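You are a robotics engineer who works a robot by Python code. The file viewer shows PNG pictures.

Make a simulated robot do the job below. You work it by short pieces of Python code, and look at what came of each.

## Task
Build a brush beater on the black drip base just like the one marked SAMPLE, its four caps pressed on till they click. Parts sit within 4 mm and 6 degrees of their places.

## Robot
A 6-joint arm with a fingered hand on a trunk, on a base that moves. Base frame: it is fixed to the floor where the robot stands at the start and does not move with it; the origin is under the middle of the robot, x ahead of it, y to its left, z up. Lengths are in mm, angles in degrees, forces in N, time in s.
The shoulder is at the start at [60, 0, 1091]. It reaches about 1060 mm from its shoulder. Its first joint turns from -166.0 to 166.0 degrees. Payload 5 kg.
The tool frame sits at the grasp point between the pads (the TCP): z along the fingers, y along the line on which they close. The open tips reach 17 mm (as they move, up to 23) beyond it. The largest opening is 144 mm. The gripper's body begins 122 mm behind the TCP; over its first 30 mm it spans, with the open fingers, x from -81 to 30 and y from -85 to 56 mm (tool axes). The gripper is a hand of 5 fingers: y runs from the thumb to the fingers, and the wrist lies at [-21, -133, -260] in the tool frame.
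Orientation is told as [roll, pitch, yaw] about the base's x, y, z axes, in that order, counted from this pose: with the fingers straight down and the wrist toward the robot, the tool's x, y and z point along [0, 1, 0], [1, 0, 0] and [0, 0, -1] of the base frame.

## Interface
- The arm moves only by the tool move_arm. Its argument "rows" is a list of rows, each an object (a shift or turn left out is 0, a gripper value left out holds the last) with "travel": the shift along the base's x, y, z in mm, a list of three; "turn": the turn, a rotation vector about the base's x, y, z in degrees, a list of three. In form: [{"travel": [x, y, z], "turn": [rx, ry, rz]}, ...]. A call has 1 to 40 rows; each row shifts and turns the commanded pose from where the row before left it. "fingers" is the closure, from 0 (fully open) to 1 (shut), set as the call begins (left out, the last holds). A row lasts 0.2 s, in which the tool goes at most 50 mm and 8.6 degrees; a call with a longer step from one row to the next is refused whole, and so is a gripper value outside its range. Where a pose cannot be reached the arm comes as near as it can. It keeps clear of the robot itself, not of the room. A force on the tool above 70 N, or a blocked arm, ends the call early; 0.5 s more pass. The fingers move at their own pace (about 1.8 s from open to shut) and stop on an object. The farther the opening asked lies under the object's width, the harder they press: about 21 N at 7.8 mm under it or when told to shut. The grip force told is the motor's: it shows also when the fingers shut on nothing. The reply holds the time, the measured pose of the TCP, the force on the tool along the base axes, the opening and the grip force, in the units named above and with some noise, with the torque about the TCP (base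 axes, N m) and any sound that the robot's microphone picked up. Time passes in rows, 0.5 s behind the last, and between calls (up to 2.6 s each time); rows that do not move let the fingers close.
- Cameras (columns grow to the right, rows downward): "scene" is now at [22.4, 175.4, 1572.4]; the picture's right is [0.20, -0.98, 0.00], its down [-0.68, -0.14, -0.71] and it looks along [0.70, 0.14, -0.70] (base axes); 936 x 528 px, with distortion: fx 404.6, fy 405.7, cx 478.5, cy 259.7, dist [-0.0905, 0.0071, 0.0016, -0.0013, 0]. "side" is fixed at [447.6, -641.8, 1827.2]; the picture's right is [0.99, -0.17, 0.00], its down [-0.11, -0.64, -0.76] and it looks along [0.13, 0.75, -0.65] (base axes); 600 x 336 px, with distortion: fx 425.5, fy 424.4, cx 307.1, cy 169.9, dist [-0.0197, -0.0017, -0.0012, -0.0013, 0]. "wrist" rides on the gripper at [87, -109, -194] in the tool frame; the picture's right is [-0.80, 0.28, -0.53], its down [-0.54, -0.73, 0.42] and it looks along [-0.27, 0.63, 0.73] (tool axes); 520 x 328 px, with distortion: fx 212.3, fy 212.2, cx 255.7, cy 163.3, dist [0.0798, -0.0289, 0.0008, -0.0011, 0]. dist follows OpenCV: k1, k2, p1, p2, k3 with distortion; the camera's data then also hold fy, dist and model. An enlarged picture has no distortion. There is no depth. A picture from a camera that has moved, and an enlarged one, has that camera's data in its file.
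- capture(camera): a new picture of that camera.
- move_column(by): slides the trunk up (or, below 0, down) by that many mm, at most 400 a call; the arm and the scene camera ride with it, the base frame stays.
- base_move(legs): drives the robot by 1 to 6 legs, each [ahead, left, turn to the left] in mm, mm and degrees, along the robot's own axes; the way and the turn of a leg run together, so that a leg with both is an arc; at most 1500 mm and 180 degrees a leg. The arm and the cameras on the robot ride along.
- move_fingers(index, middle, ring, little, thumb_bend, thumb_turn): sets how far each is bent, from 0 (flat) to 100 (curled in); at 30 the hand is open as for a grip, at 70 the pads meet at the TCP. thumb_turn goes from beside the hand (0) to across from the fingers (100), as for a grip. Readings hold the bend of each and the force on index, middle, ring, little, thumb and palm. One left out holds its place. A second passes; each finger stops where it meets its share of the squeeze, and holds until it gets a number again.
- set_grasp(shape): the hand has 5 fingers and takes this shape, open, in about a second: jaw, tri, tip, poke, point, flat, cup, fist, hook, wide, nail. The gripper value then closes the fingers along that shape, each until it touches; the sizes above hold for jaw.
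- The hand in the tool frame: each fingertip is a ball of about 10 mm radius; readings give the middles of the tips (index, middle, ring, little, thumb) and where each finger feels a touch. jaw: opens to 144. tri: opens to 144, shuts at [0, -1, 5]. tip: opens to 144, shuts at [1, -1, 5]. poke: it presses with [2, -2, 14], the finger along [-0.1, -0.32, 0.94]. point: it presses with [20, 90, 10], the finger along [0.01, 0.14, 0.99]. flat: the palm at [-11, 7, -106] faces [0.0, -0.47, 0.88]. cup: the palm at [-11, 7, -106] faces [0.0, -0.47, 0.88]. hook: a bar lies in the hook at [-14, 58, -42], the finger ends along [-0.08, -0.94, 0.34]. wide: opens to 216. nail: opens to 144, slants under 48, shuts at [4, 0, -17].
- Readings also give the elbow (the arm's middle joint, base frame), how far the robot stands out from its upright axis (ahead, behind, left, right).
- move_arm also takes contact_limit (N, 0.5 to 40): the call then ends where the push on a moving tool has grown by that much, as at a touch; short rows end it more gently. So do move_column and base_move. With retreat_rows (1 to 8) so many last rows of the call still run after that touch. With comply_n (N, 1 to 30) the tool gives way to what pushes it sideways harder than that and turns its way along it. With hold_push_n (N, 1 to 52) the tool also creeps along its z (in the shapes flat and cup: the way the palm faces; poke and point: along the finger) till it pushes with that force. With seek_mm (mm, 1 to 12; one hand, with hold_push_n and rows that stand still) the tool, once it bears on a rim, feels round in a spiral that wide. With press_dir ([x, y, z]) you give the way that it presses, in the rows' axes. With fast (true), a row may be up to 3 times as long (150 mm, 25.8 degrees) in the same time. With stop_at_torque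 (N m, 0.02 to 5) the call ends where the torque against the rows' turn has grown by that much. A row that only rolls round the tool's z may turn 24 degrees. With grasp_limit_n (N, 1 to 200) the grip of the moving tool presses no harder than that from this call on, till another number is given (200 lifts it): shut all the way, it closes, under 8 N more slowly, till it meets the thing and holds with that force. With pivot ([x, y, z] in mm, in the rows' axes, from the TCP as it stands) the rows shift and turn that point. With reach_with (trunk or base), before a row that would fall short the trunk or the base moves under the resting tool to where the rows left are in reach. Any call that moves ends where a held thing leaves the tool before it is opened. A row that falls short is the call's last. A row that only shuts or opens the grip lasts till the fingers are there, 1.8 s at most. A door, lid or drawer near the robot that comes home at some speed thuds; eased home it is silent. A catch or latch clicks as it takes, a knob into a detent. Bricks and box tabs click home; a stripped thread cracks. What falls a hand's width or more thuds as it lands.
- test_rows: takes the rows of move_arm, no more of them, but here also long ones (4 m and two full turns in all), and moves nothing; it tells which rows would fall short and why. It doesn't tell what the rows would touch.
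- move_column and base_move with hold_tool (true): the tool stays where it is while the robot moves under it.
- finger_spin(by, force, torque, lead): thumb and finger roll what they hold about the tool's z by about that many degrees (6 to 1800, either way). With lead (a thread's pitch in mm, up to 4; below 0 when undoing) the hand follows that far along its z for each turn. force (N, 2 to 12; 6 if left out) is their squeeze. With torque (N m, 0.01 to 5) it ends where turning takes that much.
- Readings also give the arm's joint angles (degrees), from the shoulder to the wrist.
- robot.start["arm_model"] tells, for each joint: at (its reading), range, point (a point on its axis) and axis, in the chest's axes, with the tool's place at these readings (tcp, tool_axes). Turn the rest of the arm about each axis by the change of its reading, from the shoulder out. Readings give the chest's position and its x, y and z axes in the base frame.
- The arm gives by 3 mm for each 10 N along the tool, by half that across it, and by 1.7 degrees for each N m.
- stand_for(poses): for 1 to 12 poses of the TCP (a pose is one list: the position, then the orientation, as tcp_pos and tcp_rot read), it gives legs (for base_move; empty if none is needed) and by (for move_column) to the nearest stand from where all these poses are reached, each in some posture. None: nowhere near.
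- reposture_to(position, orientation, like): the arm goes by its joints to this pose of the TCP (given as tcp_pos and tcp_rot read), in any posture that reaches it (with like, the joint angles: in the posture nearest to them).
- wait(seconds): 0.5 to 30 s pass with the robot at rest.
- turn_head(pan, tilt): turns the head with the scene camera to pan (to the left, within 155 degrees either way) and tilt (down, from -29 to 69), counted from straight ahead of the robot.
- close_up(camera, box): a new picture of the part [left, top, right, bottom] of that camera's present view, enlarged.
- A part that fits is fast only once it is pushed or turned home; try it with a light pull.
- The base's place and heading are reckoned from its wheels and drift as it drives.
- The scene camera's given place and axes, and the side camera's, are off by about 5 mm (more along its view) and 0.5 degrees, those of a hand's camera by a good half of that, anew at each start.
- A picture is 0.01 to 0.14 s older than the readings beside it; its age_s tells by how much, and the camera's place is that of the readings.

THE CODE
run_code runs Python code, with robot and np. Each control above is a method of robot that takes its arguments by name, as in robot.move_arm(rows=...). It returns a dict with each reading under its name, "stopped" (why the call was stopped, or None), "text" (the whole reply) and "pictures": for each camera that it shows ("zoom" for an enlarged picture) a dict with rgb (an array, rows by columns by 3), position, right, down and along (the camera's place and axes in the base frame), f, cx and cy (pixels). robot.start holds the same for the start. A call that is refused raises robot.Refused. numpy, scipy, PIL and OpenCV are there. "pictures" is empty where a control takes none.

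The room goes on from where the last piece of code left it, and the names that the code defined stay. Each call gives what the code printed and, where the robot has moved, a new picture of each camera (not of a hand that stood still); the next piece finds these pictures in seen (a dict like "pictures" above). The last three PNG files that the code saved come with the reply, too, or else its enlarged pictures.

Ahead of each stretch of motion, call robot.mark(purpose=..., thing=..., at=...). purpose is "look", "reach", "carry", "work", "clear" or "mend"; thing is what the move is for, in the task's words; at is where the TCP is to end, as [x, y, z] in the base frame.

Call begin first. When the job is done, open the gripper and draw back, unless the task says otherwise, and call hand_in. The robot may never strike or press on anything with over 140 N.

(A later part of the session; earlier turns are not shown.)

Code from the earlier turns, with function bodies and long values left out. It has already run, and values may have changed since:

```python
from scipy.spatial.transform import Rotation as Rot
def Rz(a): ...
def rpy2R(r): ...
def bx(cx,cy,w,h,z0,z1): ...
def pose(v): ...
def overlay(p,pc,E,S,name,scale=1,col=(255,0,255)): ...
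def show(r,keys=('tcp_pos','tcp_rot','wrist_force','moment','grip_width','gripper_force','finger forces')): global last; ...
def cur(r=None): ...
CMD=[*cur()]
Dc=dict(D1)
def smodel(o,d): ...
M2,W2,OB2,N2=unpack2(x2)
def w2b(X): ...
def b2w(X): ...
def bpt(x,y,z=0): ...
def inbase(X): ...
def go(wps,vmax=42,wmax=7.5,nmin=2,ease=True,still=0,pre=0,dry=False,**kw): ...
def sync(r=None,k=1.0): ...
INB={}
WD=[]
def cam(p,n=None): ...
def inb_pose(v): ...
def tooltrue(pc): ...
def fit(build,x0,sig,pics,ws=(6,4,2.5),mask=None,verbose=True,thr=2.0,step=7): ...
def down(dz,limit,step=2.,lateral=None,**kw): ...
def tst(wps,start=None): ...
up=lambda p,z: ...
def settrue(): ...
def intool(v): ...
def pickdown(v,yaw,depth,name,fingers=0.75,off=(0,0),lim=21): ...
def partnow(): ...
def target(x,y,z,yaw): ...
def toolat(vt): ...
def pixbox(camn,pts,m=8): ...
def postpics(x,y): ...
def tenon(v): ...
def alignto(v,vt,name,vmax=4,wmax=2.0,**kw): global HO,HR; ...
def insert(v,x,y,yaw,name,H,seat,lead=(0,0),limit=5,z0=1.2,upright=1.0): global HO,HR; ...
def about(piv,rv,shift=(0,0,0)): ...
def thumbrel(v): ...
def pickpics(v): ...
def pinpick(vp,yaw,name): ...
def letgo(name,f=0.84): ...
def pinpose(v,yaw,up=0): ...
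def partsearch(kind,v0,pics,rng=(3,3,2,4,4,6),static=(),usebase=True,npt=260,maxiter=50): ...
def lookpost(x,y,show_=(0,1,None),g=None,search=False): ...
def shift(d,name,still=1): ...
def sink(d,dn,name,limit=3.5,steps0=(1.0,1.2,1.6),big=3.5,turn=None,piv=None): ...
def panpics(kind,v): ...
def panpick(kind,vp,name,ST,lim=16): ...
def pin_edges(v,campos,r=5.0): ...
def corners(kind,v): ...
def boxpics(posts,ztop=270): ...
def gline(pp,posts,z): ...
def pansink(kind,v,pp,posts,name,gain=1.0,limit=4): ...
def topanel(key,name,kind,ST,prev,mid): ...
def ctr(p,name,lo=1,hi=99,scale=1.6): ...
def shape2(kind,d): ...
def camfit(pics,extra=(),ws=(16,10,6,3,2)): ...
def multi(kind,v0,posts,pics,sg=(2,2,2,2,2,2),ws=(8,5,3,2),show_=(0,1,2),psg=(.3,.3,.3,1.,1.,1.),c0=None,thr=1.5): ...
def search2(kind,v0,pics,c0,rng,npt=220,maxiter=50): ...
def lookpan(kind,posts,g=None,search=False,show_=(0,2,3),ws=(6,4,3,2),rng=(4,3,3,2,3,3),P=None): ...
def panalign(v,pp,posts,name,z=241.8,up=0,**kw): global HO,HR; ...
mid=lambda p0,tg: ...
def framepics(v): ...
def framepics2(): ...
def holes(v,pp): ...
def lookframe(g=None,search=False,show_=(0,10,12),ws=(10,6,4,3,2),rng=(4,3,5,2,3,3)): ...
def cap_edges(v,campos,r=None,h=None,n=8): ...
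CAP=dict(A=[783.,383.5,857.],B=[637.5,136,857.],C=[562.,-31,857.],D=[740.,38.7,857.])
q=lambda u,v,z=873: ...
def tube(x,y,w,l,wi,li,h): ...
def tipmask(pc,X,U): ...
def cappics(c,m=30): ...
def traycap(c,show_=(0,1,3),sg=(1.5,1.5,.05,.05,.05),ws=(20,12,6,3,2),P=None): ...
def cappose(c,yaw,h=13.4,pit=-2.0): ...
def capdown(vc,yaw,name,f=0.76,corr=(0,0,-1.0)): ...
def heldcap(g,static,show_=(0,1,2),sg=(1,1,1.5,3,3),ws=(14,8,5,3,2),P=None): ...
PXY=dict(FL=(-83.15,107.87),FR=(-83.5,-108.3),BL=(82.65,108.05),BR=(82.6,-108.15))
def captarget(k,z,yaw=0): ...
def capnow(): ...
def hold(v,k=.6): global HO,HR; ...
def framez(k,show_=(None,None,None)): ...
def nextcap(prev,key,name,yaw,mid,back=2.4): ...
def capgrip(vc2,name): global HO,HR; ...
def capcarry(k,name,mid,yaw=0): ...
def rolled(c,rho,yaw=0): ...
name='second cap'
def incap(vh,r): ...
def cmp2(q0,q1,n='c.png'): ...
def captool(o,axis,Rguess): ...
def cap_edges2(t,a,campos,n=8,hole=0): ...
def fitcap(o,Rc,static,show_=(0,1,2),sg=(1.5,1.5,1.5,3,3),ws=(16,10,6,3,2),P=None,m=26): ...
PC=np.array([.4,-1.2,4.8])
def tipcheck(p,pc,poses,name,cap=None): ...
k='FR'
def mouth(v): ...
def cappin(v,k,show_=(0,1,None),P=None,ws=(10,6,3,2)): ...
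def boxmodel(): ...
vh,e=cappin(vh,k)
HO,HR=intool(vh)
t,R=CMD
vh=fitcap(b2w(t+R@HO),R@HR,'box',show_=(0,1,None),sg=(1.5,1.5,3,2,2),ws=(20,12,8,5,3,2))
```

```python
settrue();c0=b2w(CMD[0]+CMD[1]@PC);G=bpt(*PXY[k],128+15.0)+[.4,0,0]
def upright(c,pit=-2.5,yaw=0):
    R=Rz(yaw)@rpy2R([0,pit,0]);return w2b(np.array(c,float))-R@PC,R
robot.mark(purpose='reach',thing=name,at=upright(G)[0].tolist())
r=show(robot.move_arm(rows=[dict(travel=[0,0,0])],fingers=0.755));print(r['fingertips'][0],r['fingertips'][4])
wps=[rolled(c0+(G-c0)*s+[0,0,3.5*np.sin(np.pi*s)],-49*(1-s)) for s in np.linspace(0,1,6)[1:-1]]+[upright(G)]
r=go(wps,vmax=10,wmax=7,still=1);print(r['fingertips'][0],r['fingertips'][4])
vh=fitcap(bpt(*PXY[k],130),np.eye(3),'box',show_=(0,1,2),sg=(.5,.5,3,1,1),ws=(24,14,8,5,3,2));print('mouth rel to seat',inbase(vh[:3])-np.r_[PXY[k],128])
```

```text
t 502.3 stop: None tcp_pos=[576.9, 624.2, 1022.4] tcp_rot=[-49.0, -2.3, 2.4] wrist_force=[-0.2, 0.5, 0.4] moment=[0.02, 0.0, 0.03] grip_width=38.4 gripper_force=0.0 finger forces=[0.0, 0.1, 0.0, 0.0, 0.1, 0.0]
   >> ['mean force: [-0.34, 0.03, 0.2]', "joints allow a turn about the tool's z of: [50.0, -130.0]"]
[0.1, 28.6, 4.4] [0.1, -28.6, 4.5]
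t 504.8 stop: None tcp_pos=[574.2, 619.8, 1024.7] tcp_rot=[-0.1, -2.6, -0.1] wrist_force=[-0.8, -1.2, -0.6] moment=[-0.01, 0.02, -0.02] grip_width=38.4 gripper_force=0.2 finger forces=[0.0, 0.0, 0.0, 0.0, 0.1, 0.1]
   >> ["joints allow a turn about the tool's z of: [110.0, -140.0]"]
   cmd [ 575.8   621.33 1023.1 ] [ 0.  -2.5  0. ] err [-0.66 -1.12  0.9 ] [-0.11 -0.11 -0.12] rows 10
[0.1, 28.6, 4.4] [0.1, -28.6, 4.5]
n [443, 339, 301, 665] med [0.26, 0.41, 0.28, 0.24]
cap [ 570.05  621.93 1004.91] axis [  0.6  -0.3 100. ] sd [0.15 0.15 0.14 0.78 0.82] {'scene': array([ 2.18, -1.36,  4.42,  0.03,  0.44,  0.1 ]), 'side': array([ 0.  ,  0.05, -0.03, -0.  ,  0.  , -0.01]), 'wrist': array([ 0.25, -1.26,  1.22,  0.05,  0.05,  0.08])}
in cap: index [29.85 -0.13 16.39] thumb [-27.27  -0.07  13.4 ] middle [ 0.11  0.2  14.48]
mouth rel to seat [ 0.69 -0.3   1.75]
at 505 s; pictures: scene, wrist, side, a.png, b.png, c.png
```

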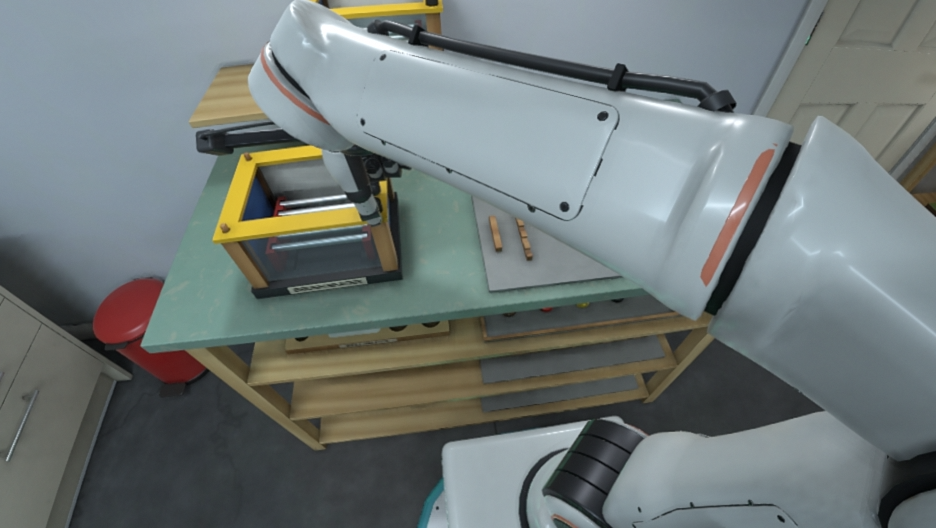

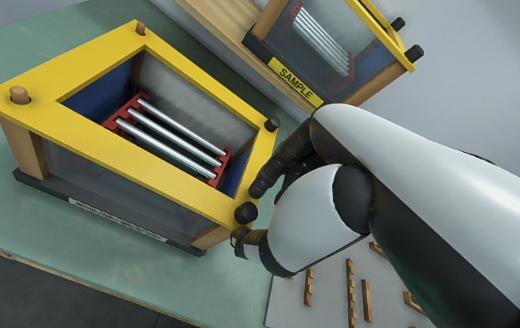

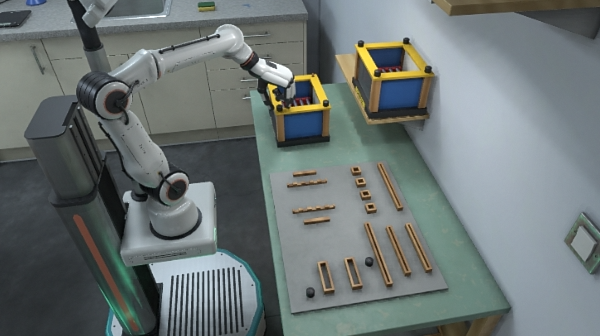

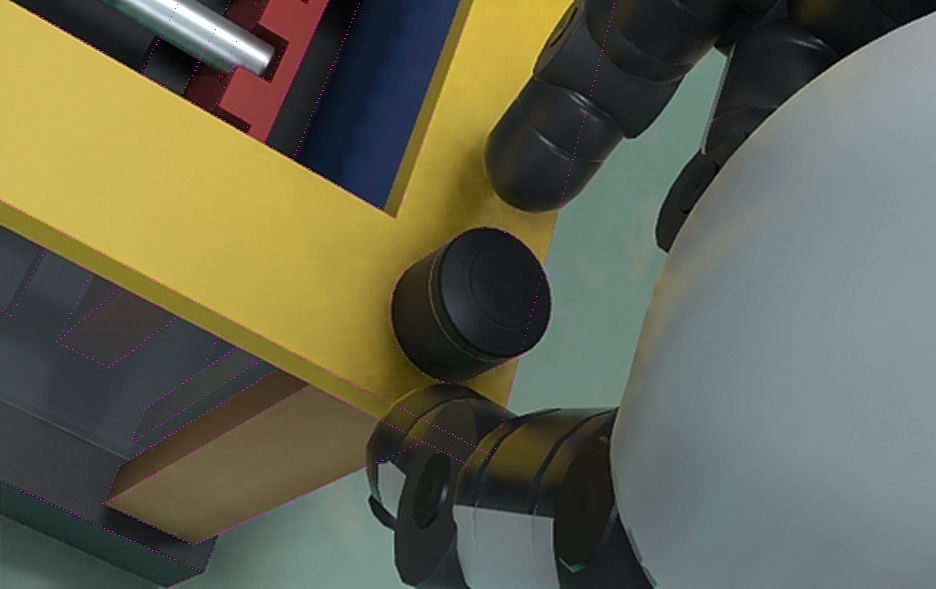

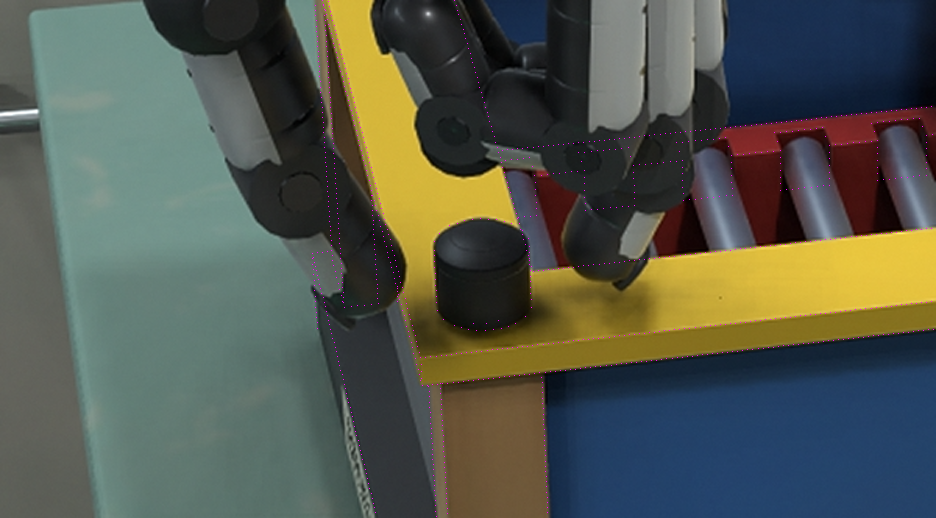

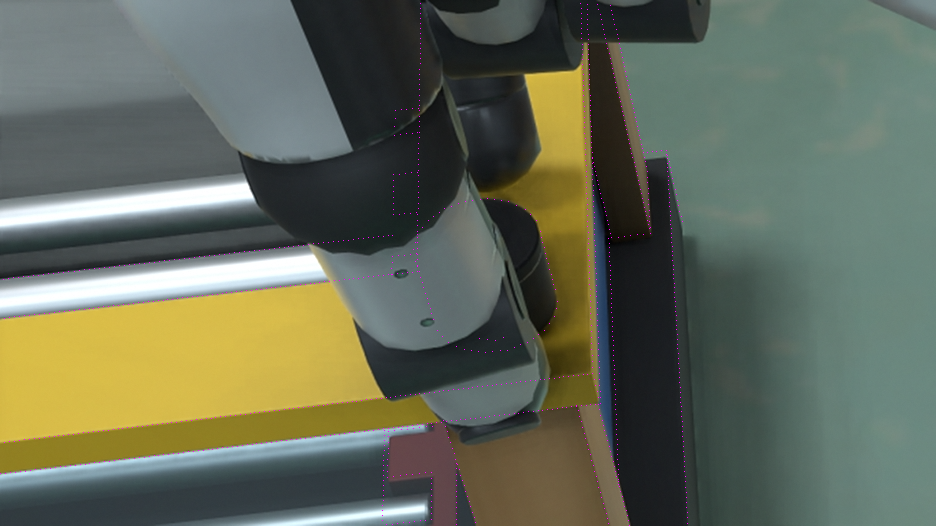

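```python
settrue()
robot.mark(purpose='work',thing=name,at=(CMD[0]-[0,0,3.5]).tolist())
r=show(robot.move_arm(rows=[dict(travel=[0,0,-.8]),dict(travel=[0,0,0])]+[dict(travel=[0,0,0])]*3,fingers=1,grasp_limit_n=10));print(r['fingertips'][0],r['fingertips'][4]);CMD[0]=CMD[0]-[0,0,.8]
r=down(3.2,7,step=.8)
vh=fitcap(bpt(*PXY[k],129),np.eye(3),'box',show_=(0,1,None),sg=(.5,.5,2,1,1),ws=(14,8,5,3,2));print('mouth rel to seat',inbase(vh[:3])-np.r_[PXY[k],128])
```

```text
t 507.1 stop: None tcp_pos=[574.1, 620.9, 1022.1] tcp_rot=[-0.2, -2.6, -0.1] wrist_force=[0.0, 0.6, -0.9] moment=[0.01, -0.02, 0.03] grip_width=19.4 gripper_force=9.8 finger forces=[8.2, 0.0, 0.0, 0.0, 8.1, 0.0]
   >> ['mean force: [0.15, 0.22, -0.15]', 'touch: [[1.0, 9.7, 4.3], -, -, -, [0.7, -12.0, 3.6]]', "joints allow a turn about the tool's z of: [110.0, -140.0]"]
[1.4, 16.5, 5.1] [0.4, -21.5, 3.8]
t 508.1 stop: None tcp_pos=[574.6, 620.4, 1020.9] tcp_rot=[-0.2, -2.6, -0.1] wrist_force=[-1.0, 0.2, 3.2] moment=[0.0, 0.02, 0.01] grip_width=19.5 gripper_force=10.0 finger forces=[8.2, 0.0, 0.1, 0.1, 8.3, 0.0]
   >> ['touch: [[1.6, 9.5, 4.4], -, -, -, [1.0, -12.0, 2.9]]', "joints allow a turn about the tool's z of: [110.0, -140.0]"]
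   now [ 576.28  621.2  1020.33] err [-1.69 -0.78  0.61]
n [432, 314, 291, 670] med [0.26, 0.35, 0.25, 0.26]
cap [ 569.63  622.31 1004.58] axis [  0.1  -0.3 100. ] sd [0.2  0.17 0.15 0.84 0.91] {'scene': array([ 2.21, -1.4 ,  4.25,  0.04,  0.44,  0.1 ]), 'side': array([-0.03,  0.06, -0.01, -0.  , -0.  ,  0.01]), 'wrist': array([ 2.1 , -1.33,  0.22,  0.05,  0.09,  0.07])}
in cap: index [18.51  0.5  11.94] thumb [-17.9   -1.47  11.16] middle [ 0.81 -0.49 11.43]
mouth rel to seat [0.28 0.08 1.41]
at 508 s; pictures: scene, wrist, side, a.png, b.png
```

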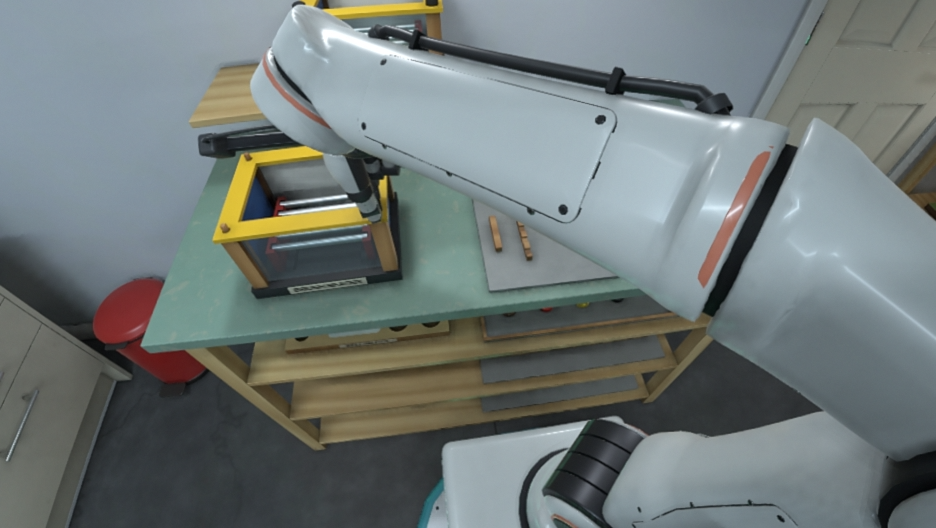

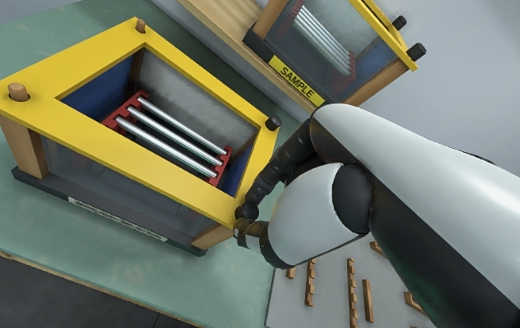

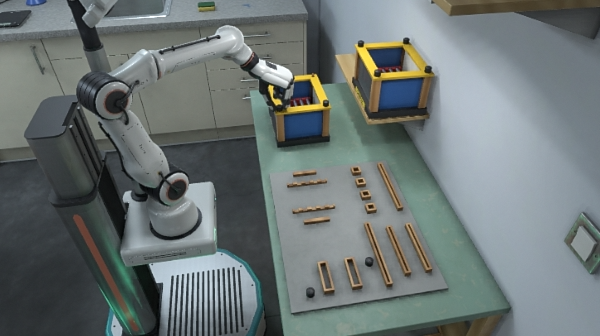

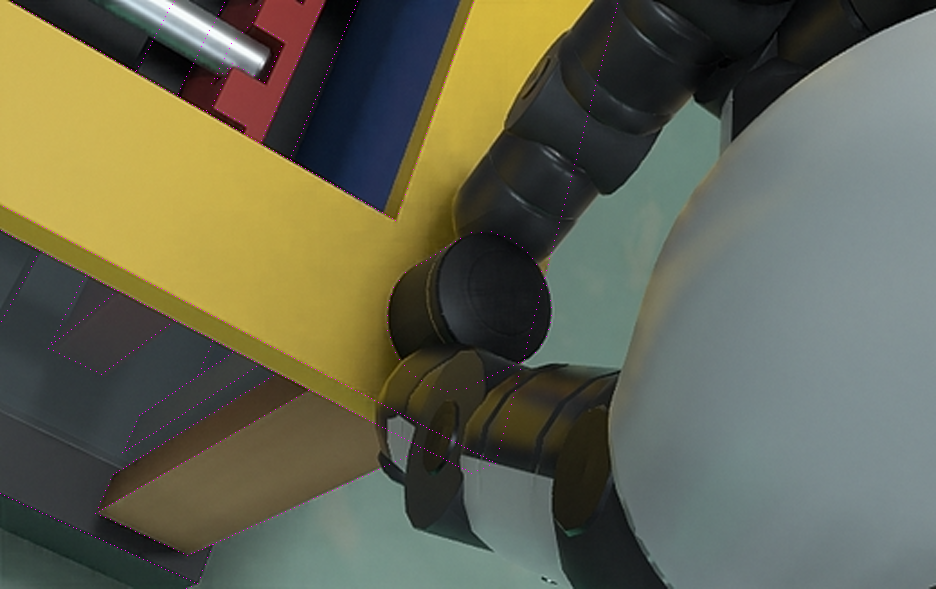

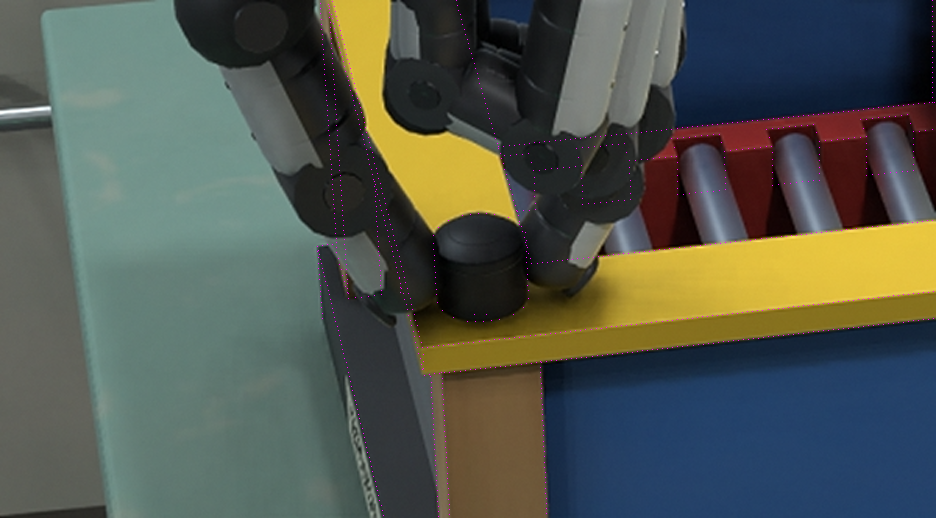

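```python
robot.mark(purpose='work',thing=name,at=(CMD[0]-[0,0,2]).tolist())
r=show(robot.move_arm(rows=[dict(travel=[0,0,-.7])]*3+[dict(travel=[0,0,0])]*2,contact_limit=9));print(r['fingertips'][0],r['fingertips'][4])
vh=fitcap(bpt(*PXY[k],129),np.eye(3),'box',show_=(0,1,None),sg=(.5,.5,2,1,1),ws=(14,8,5,3,2));print('mouth rel to seat',inbase(vh[:3])-np.r_[PXY[k],128])
```

```text
t 509.3 stop: None tcp_pos=[574.9, 620.5, 1020.2] tcp_rot=[-0.1, -2.9, -0.1] wrist_force=[-0.8, -0.6, 5.5] moment=[-0.03, -0.04, -0.01] grip_width=19.7 gripper_force=10.1 finger forces=[12.4, 0.0, 0.1, 0.0, 8.9, 0.1]
   >> ['mean force: [-0.43, -1.75, 5.48]', 'touch: [[1.7, 10.7, 7.5], -, -, -, [1.5, -11.8, 2.6]]', "joints allow a turn about the tool's z of: [110.0, -140.0]", 'heard: snap']
[1.4, 16.5, 5.1] [-0.6, -19.9, 4.2]
n [427, 316, 278, 662] med [0.3, 0.31, 0.25, 0.26]
cap [ 569.63  622.04 1003.74] axis [  0.3  -0.1 100. ] sd [0.2  0.16 0.15 0.81 0.91] {'scene': array([ 1.77, -0.44,  4.44, -0.03,  0.42,  0.05]), 'side': array([-0.05, -0.04, -0.1 , -0.01, -0.01,  0.01]), 'wrist': array([ 1.09, -1.36,  0.26,  0.23,  0.18,  0.14])}
in cap: index [18.79  0.6  11.83] thumb [-17.61  -1.41  10.88] middle [ 1.1  -0.41 11.23]
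mouth rel to seat [ 0.27 -0.18  0.57]
at 509 s; pictures: scene, wrist, side, a.png, b.png
```

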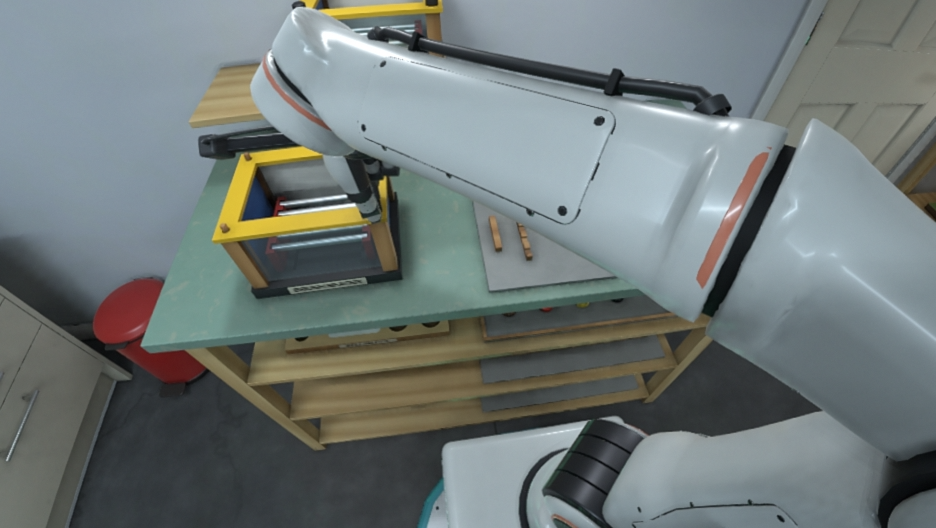

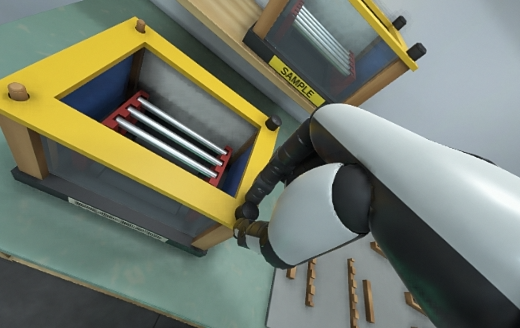

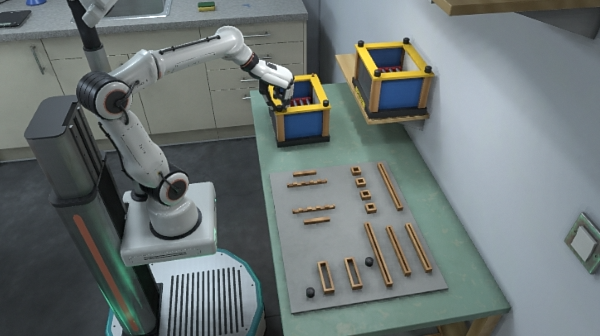

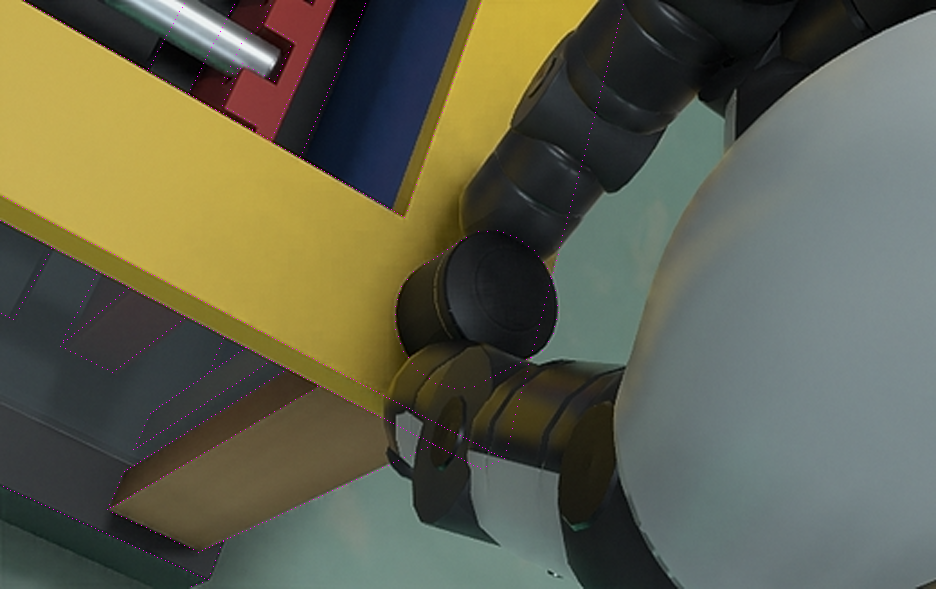

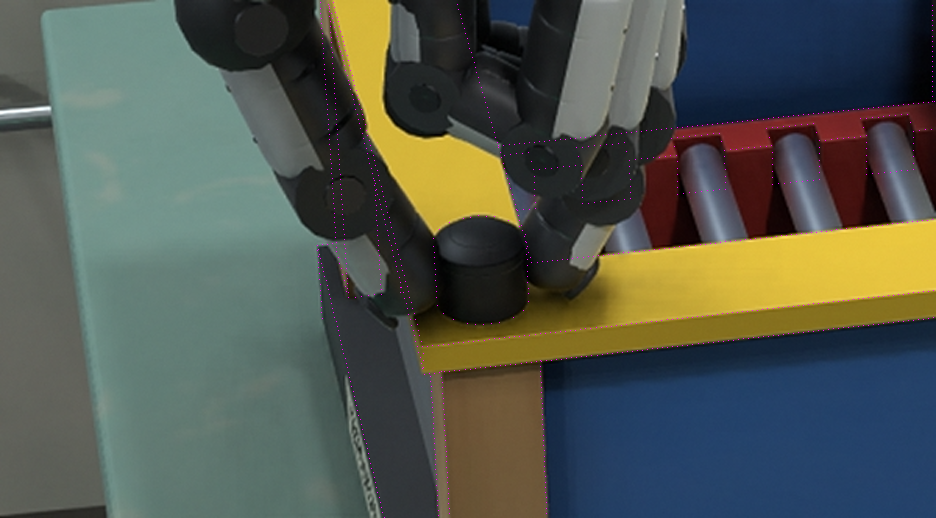

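```python
def pulltest(k,name,dz):
    robot.mark(purpose='work',thing=name,at=(CMD[0]+[0,0,dz]).tolist())
    r=show(robot.move_arm(rows=[dict(travel=[0,0,dz/3])]*3+[dict(travel=[0,0,0])]*3));print(r['fingertips'][0],r['fingertips'][4])
    framez(k,(1,None,None));return r
r=pulltest(k,name,5.4)
```

```text
t 510.6 stop: None tcp_pos=[575.4, 621.4, 1022.0] tcp_rot=[-0.2, -2.6, -0.1] wrist_force=[-0.5, -0.8, -0.4] moment=[-0.04, 0.01, 0.03] grip_width=19.8 gripper_force=10.2 finger forces=[8.1, 0.1, 0.1, 0.0, 8.2, 0.1]
   >> ['mean force: [0.26, -0.02, 0.18]', 'touch: [[1.9, 10.2, 3.6], -, -, -, [2.9, -12.5, 4.2]]', "joints allow a turn about the tool's z of: [110.0, -140.0]"]
[1.4, 16.5, 5.1] [1.8, -20.4, 4.5]
n [469, 265, 299, 620] med [0.16, 0.35, 0.31, 0.24]
part [ -0.26  -0.17 129.14   0.16   0.48  -0.15] sd [0.13 0.15 0.15 0.05 0.06 0.06]
{'scene': array([-1.17, -0.08,  0.14,  0.  , -0.03, -0.05]), 'side': array([-0.28, -0.08, -1.23,  0.02, -0.03,  0.01]), 'wrist': array([ 0.26, -0.43, -0.56,  0.03, -0.04, -0.08])}
frame top at the pins {'FL': 130.14, 'FR': 129.54, 'BL': 128.76, 'BR': 128.16}
at 511 s; pictures: scene, wrist, side, a.png
```

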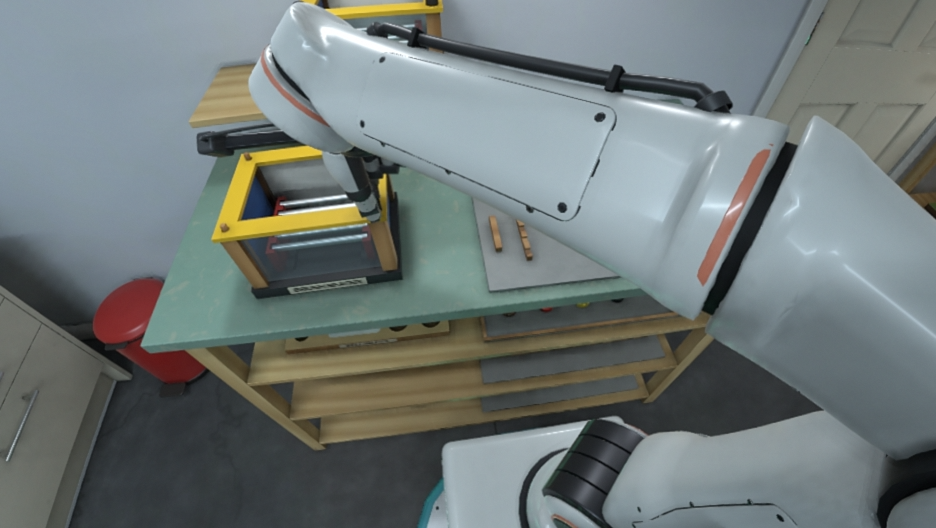

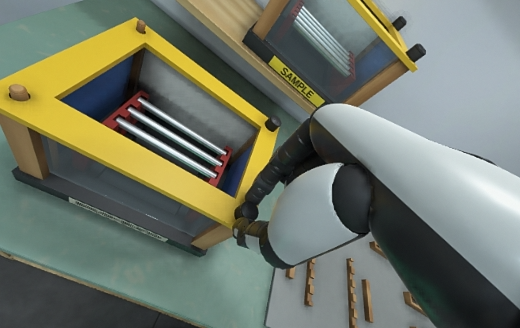

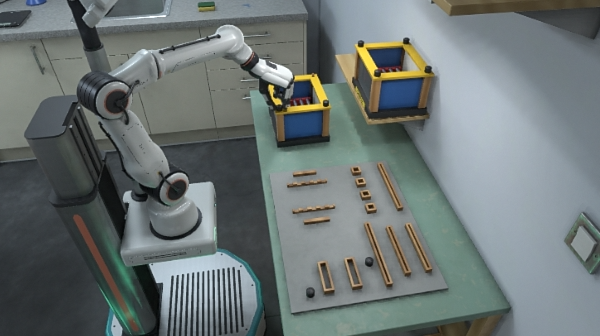

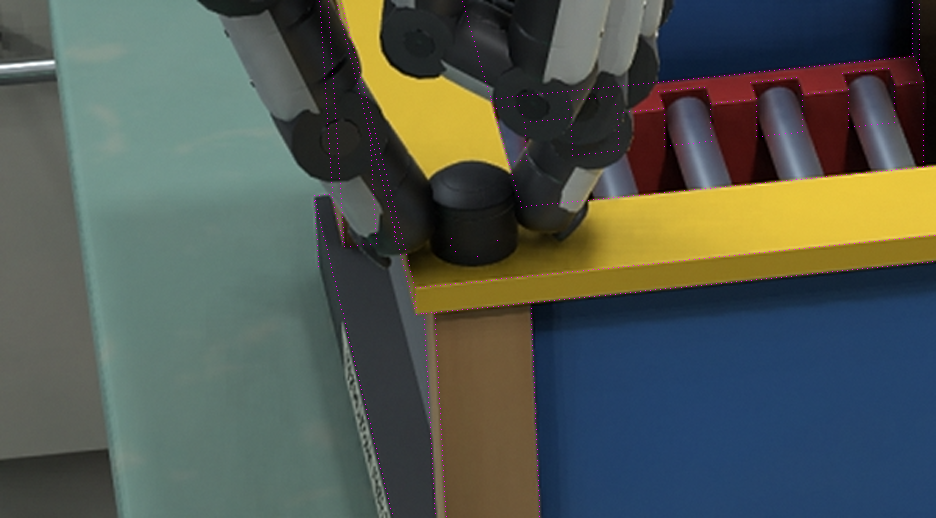

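```python
def cappose(c,yaw,h=13.3,pit=-1.5):
    R=Rz(yaw)@rpy2R([0,pit,0]);return w2b(np.array(c[:3],float)+[0,0,h])-R@np.array([.3,-1.0,4.8]),R
def nextcap(prev,key,name,yaw,mid,back=2.4,dry=False):
    tg,Rg=cappose(CAP[key],yaw);hv=tg+[0,0,26]
    if not dry:
        robot.mark(purpose='work',thing=prev,at=(cur(last)[0]-[0,0,back]).tolist())
        r=show(robot.move_arm(rows=[dict(travel=[0,0,-back])]));r=letgo(prev,0.755)
    sync(last,1);p0=CMD[0].copy();wps=[(p0+[0,0,26],None)]+mid(p0,hv,Rg)+[(hv+[0,14,24],Rg),(hv,Rg)]
    if dry: return go(wps+[(tg,Rg)],vmax=42,dry=True)
    robot.mark(purpose='reach',thing=name,at=hv.tolist())
    r=go(wps,vmax=42,still=1);print(r['fingertips'][0],r['fingertips'][4])
    return traycap(CAP[key])
name='third cap';YD=-80
midD=lambda p0,hv,Rg:[(p0+[38,-42,40],None),([695,330,1010],[0,-1,-35])]
nextcap('second cap','D',name,YD,midD,dry=True)
```

```text
19 every row is in reach
fingertips at the last pose, as now bent (base frame): [[748.0, 18.0, 871.0], [730.0, 38.0, 960.0], [707.0, 37.0, 968.0], [690.0, 36.0, 975.0], [740.0, 54.0, 871.0]]
at 511 s; pictures: scene, wrist, side
```

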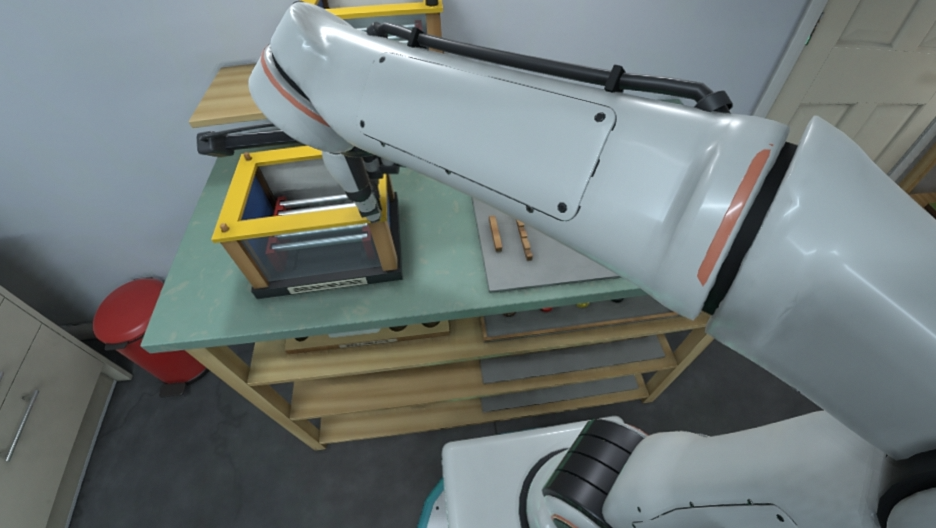

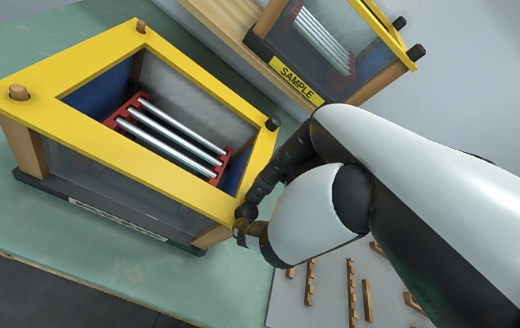

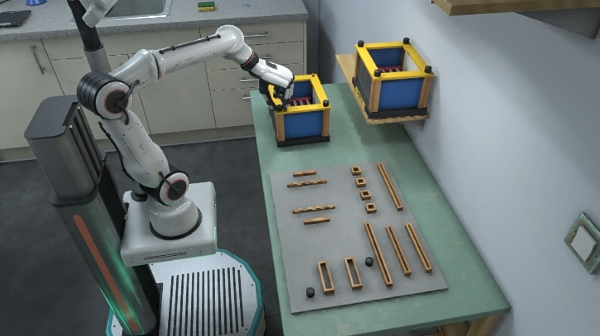

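```python
vc=nextcap('second cap','D',name,YD,midD,back=2.4)
_=framez('FR')
```

```text
t 511.1 stop: None tcp_pos=[575.8, 620.3, 1021.4] tcp_rot=[-0.1, -2.8, 0.0] wrist_force=[-0.4, -0.6, -0.3] moment=[-0.01, 0.02, -0.04] grip_width=19.8 gripper_force=10.4 finger forces=[8.0, 0.0, 0.1, 0.0, 8.3, 0.1]
   >> ['touch: [[1.4, 10.0, 4.2], -, -, -, [1.0, -11.7, 2.4]]', "joints allow a turn about the tool's z of: [110.0, -140.0]"]
t 512.6 stop: None tcp_pos=[575.6, 620.3, 1021.6] tcp_rot=[-0.1, -2.8, 0.0] wrist_force=[-1.3, -0.2, -0.1] moment=[0.01, 0.04, -0.01] grip_width=37.2 gripper_force=0.0 finger forces=[0.1, 0.0, 0.1, 0.1, 0.1, 0.0]
   >> ['mean force: [-0.15, 0.05, -0.39]', "joints allow a turn about the tool's z of: [110.0, -140.0]"]
[1.3, 27.0, 4.9] [0.3, -29.5, 4.2]
t 517.6 stop: None tcp_pos=[742.2, 35.9, 899.8] tcp_rot=[-0.2, -1.1, -79.8] wrist_force=[-0.2, -0.1, -0.3] moment=[0.0, 0.01, -0.01] grip_width=37.1 gripper_force=0.0 finger forces=[0.0, 0.0, 0.0, 0.0, 0.0, 0.1]
   >> ["joints allow a turn about the tool's z of: [70.0, -160.0]"]
   cmd [743.18  34.87 901.21] [ -0.   -1.5 -80. ] err [-0.61  1.36 -1.65] [0.36 0.26 0.1 ] rows 20
[0.2, 28.0, 6.2] [0.3, -29.5, 4.2]
n [522, 511, 0, 650] med [0.24, 0.2, None, 0.27]
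cap [738.16  36.21 857.    -0.    -0.  ] sd [0.14 0.21 0.05 0.05 0.05] {'scene': array([ 0., -0., -0., -0.,  0., -0.]), 'side': array([ 0.15,  0.08, -0.02, -0.01, -0.02,  0.04]), 'wrist': array([-1.77, -0.92,  0.14,  0.08,  0.19,  0.28])}
tool [737.49  36.3  899.42] [737.87  35.74 900.63] [ -0.36  -0.99 -79.71] cap in tool [ 0.91 -0.53 42.41]
n [0, 100, 181, 936] med [None, 0.42, 0.23, 0.23]
part [ -0.34  -0.33 128.39   0.08  -0.07  -0.16] sd [0.14 0.1  0.13 0.04 0.04 0.05]
{'scene': array([-1.1 , -0.47, -0.26,  0.01, -0.06, -0.  ]), 'side': array([-0.4 ,  0.11,  0.08,  0.  ,  0.04, -0.03]), 'wrist': array([0., 0., 0., 0., 0., 0.])}
frame top at the pins {'FL': 128.43, 'FR': 128.13, 'BL': 128.64, 'BR': 128.34}
at 518 s; pictures: scene, wrist, side, a.png, b.png, c.png
```

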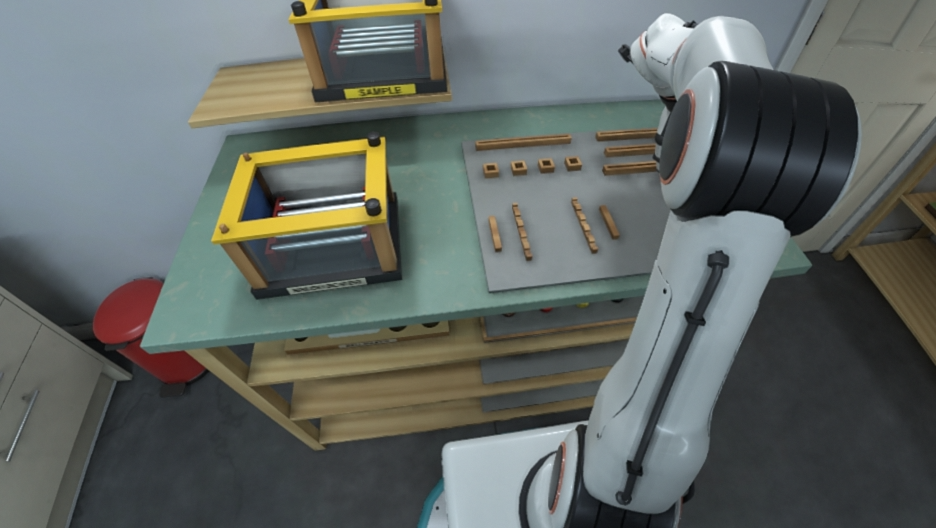

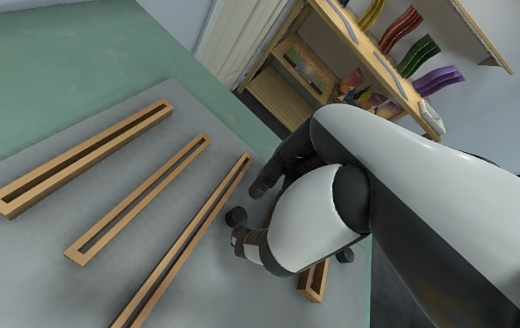

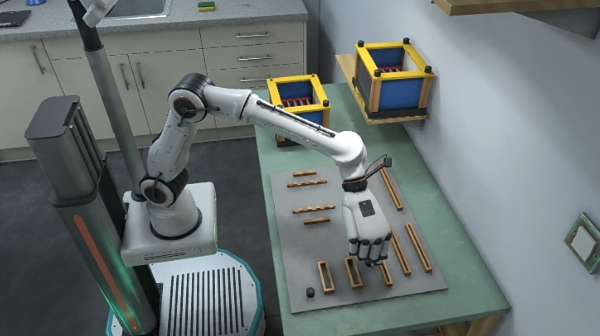

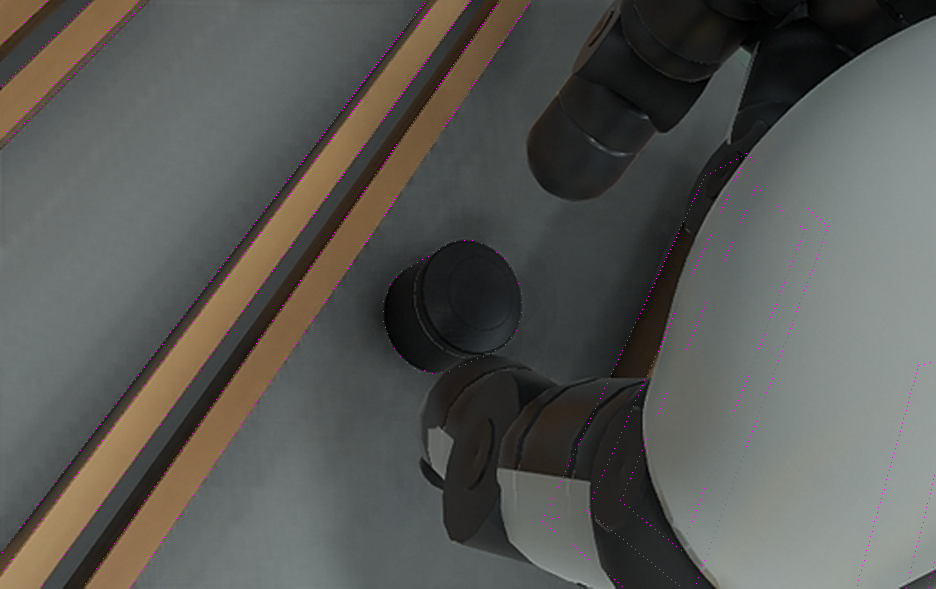

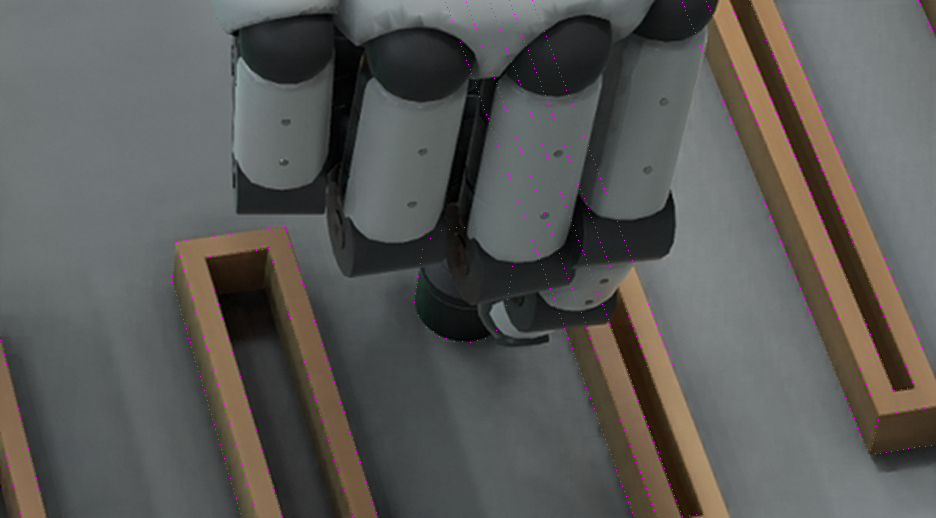

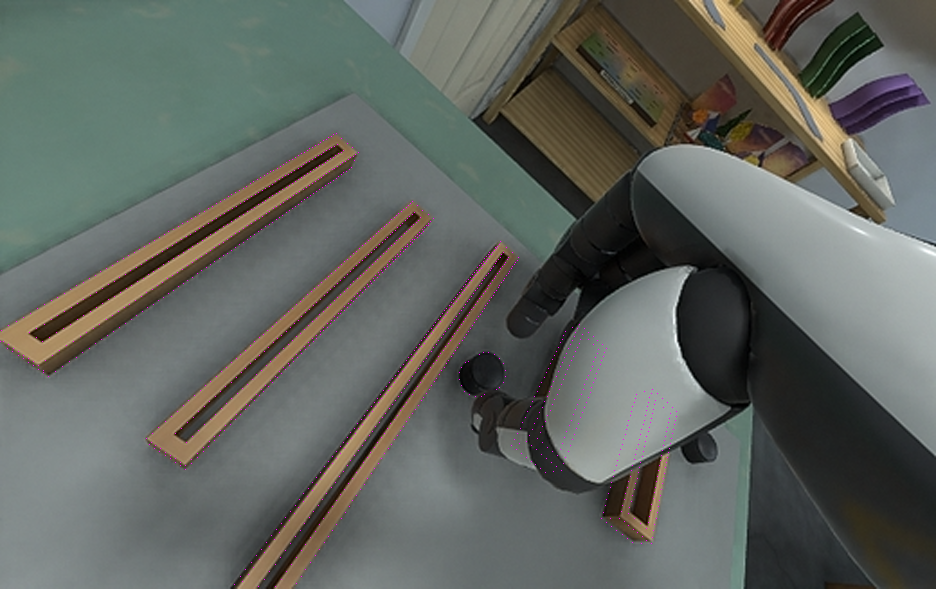

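```python
r=capdown(vc,YD,name,f=0.78,corr=(0,0,-.6))
vc2=traycap(vc[:3],sg=(.2,.2,.05,.05,.05),show_=(0,1,None));incap(vc2,r)
```

```text
t 519.4 stop: None tcp_pos=[741.8, 33.0, 876.3] tcp_rot=[0.1, -1.7, -79.8] wrist_force=[-0.3, -0.4, 1.8] moment=[0.07, 0.01, 0.02] grip_width=33.2 gripper_force=0.2 finger forces=[0.0, 0.1, 0.0, 0.1, 2.0, 0.0]
   >> ['touch: [-, -, -, -, [5.3, -32.3, 18.1]]', "joints allow a turn about the tool's z of: [80.0, -40.0]"]
   cmd [743.13  34.84 874.62] [ -0.   -1.5 -80. ] err [-0.81 -1.3   1.8 ] [-0.1  -0.13  0.13] rows 6
[-0.5, 25.9, 4.9] [0.0, -26.8, 3.5]
n [509, 452, 0, 692] med [0.26, 0.19, None, 0.19]
cap [738.16  36.22 857.    -0.    -0.  ] sd [0.11 0.16 0.05 0.05 0.05] {'scene': array([ 0.,  0., -0., -0., -0.,  0.]), 'side': array([ 0.16,  0.09, -0.03, -0.01, -0.02,  0.04]), 'wrist': array([-2.77, -1.12, -0.58,  0.02,  0.18,  0.25])}
tool [736.4   33.47 876.03] [737.77  34.91 875.07] [ -0.04  -1.5  -79.69] cap in tool [ 2.24 -2.89 18.96]
in cap: index [  2.4  -28.44  14.81] thumb [-6.54 23.52 14.83] middle [-1.56 -1.62 14.2 ]
at 519 s; pictures: scene, wrist, side, a.png, b.png
```

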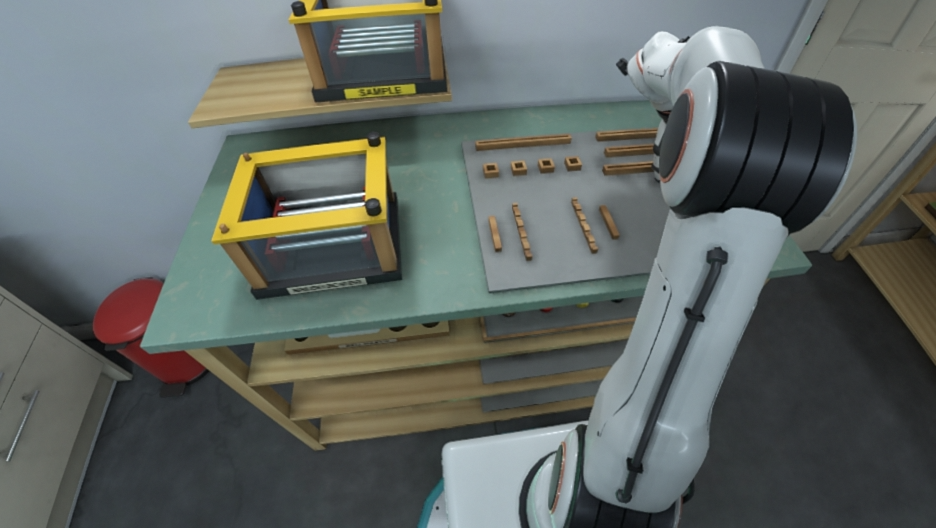

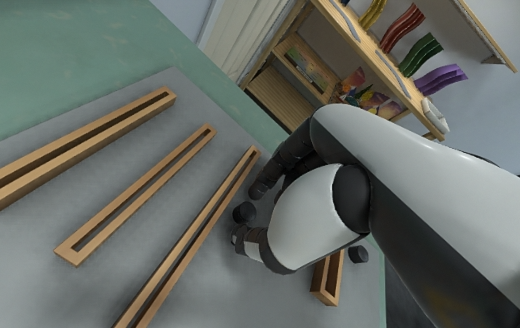

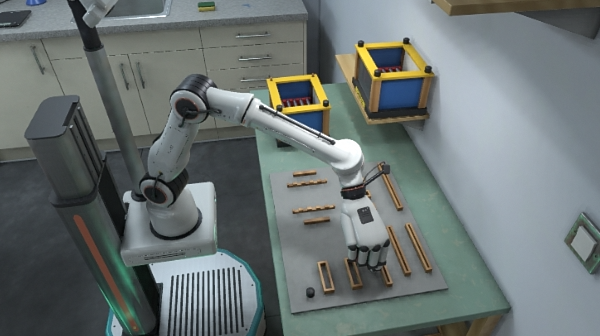

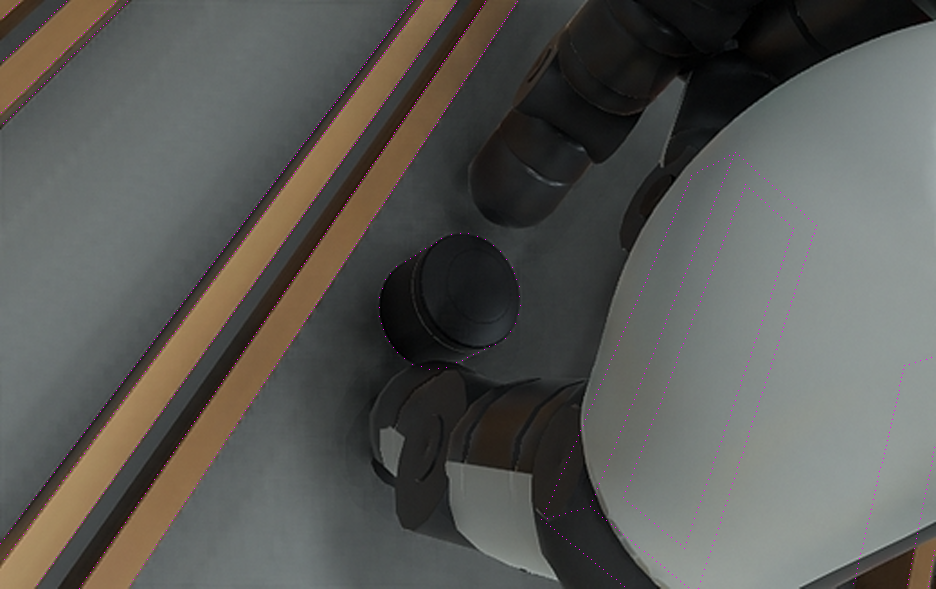

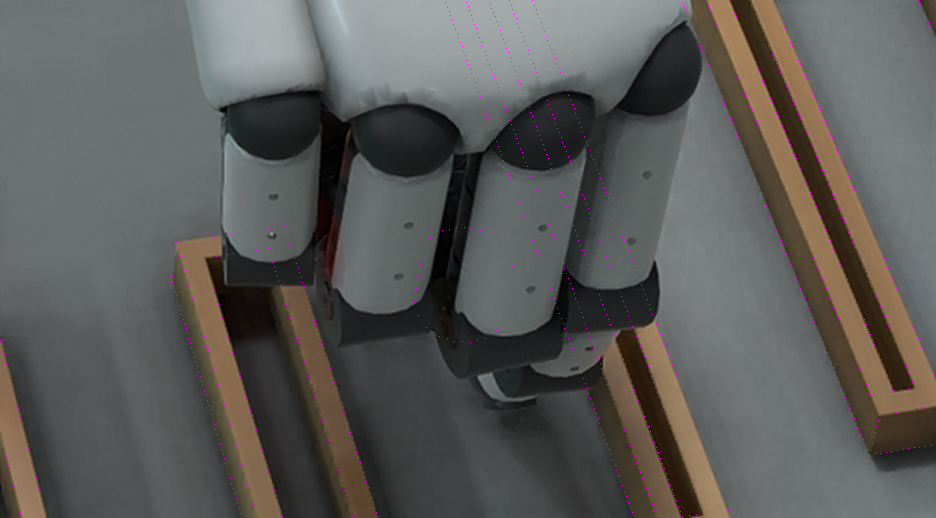

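```python
def centre(vc2,name,dz=0.,gain=1.0):
    t,R=tooltrue(WD[-1][1]);settrue();c=(np.array(vc2[:3])+[0,0,14]-t)@R;d=R@np.array([c[0]-.3,c[1]+1.2,0])*gain;d[2]=dz;print('shift',d)
    robot.mark(purpose='reach',thing=name,at=(CMD[0]+d).tolist())
    r=show(robot.move_arm(rows=[dict(travel=(d/2).tolist())]*2+[dict(travel=[0,0,0])]));CMD[0]=CMD[0]+d
    v=traycap(vc2[:3],sg=(.2,.2,.05,.05,.05),show_=(0,None,None));incap(v,r);return v
vc3=centre(vc2,name,dz=.8)
```

```text
shift [1.66 1.64 0.8 ]
t 520.1 stop: None tcp_pos=[743.2, 35.3, 876.5] tcp_rot=[0.0, -1.8, -79.8] wrist_force=[0.4, 0.0, 0.8] moment=[-0.01, 0.01, -0.01] grip_width=33.2 gripper_force=0.1 finger forces=[0.0, 0.0, 0.0, 0.1, 0.5, 0.1]
   >> ['touch: [-, -, -, -, [4.9, -32.3, 17.8]]', "joints allow a turn about the tool's z of: [80.0, -40.0]"]
n [517, 459, 0, 687] med [0.25, 0.19, None, 0.21]
cap [738.14  36.18 857.     0.    -0.  ] sd [0.12 0.16 0.05 0.05 0.05] {'scene': array([-0., -0., -0., -0., -0., -0.]), 'side': array([ 0.15,  0.08, -0.02, -0.01, -0.02,  0.04]), 'wrist': array([-2.34, -0.86, -0.39,  0.03,  0.14,  0.19])}
tool [737.98  35.11 876.27] [738.06  35.11 876.83] [ -0.12  -1.53 -79.7 ] cap in tool [ 0.39 -1.53 19.23]
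in cap: index [  3.99 -26.76  15.06] thumb [-4.94 25.2  15.06] middle [ 0.03  0.06 14.44]
at 520 s; pictures: scene, wrist, side, a.png
```

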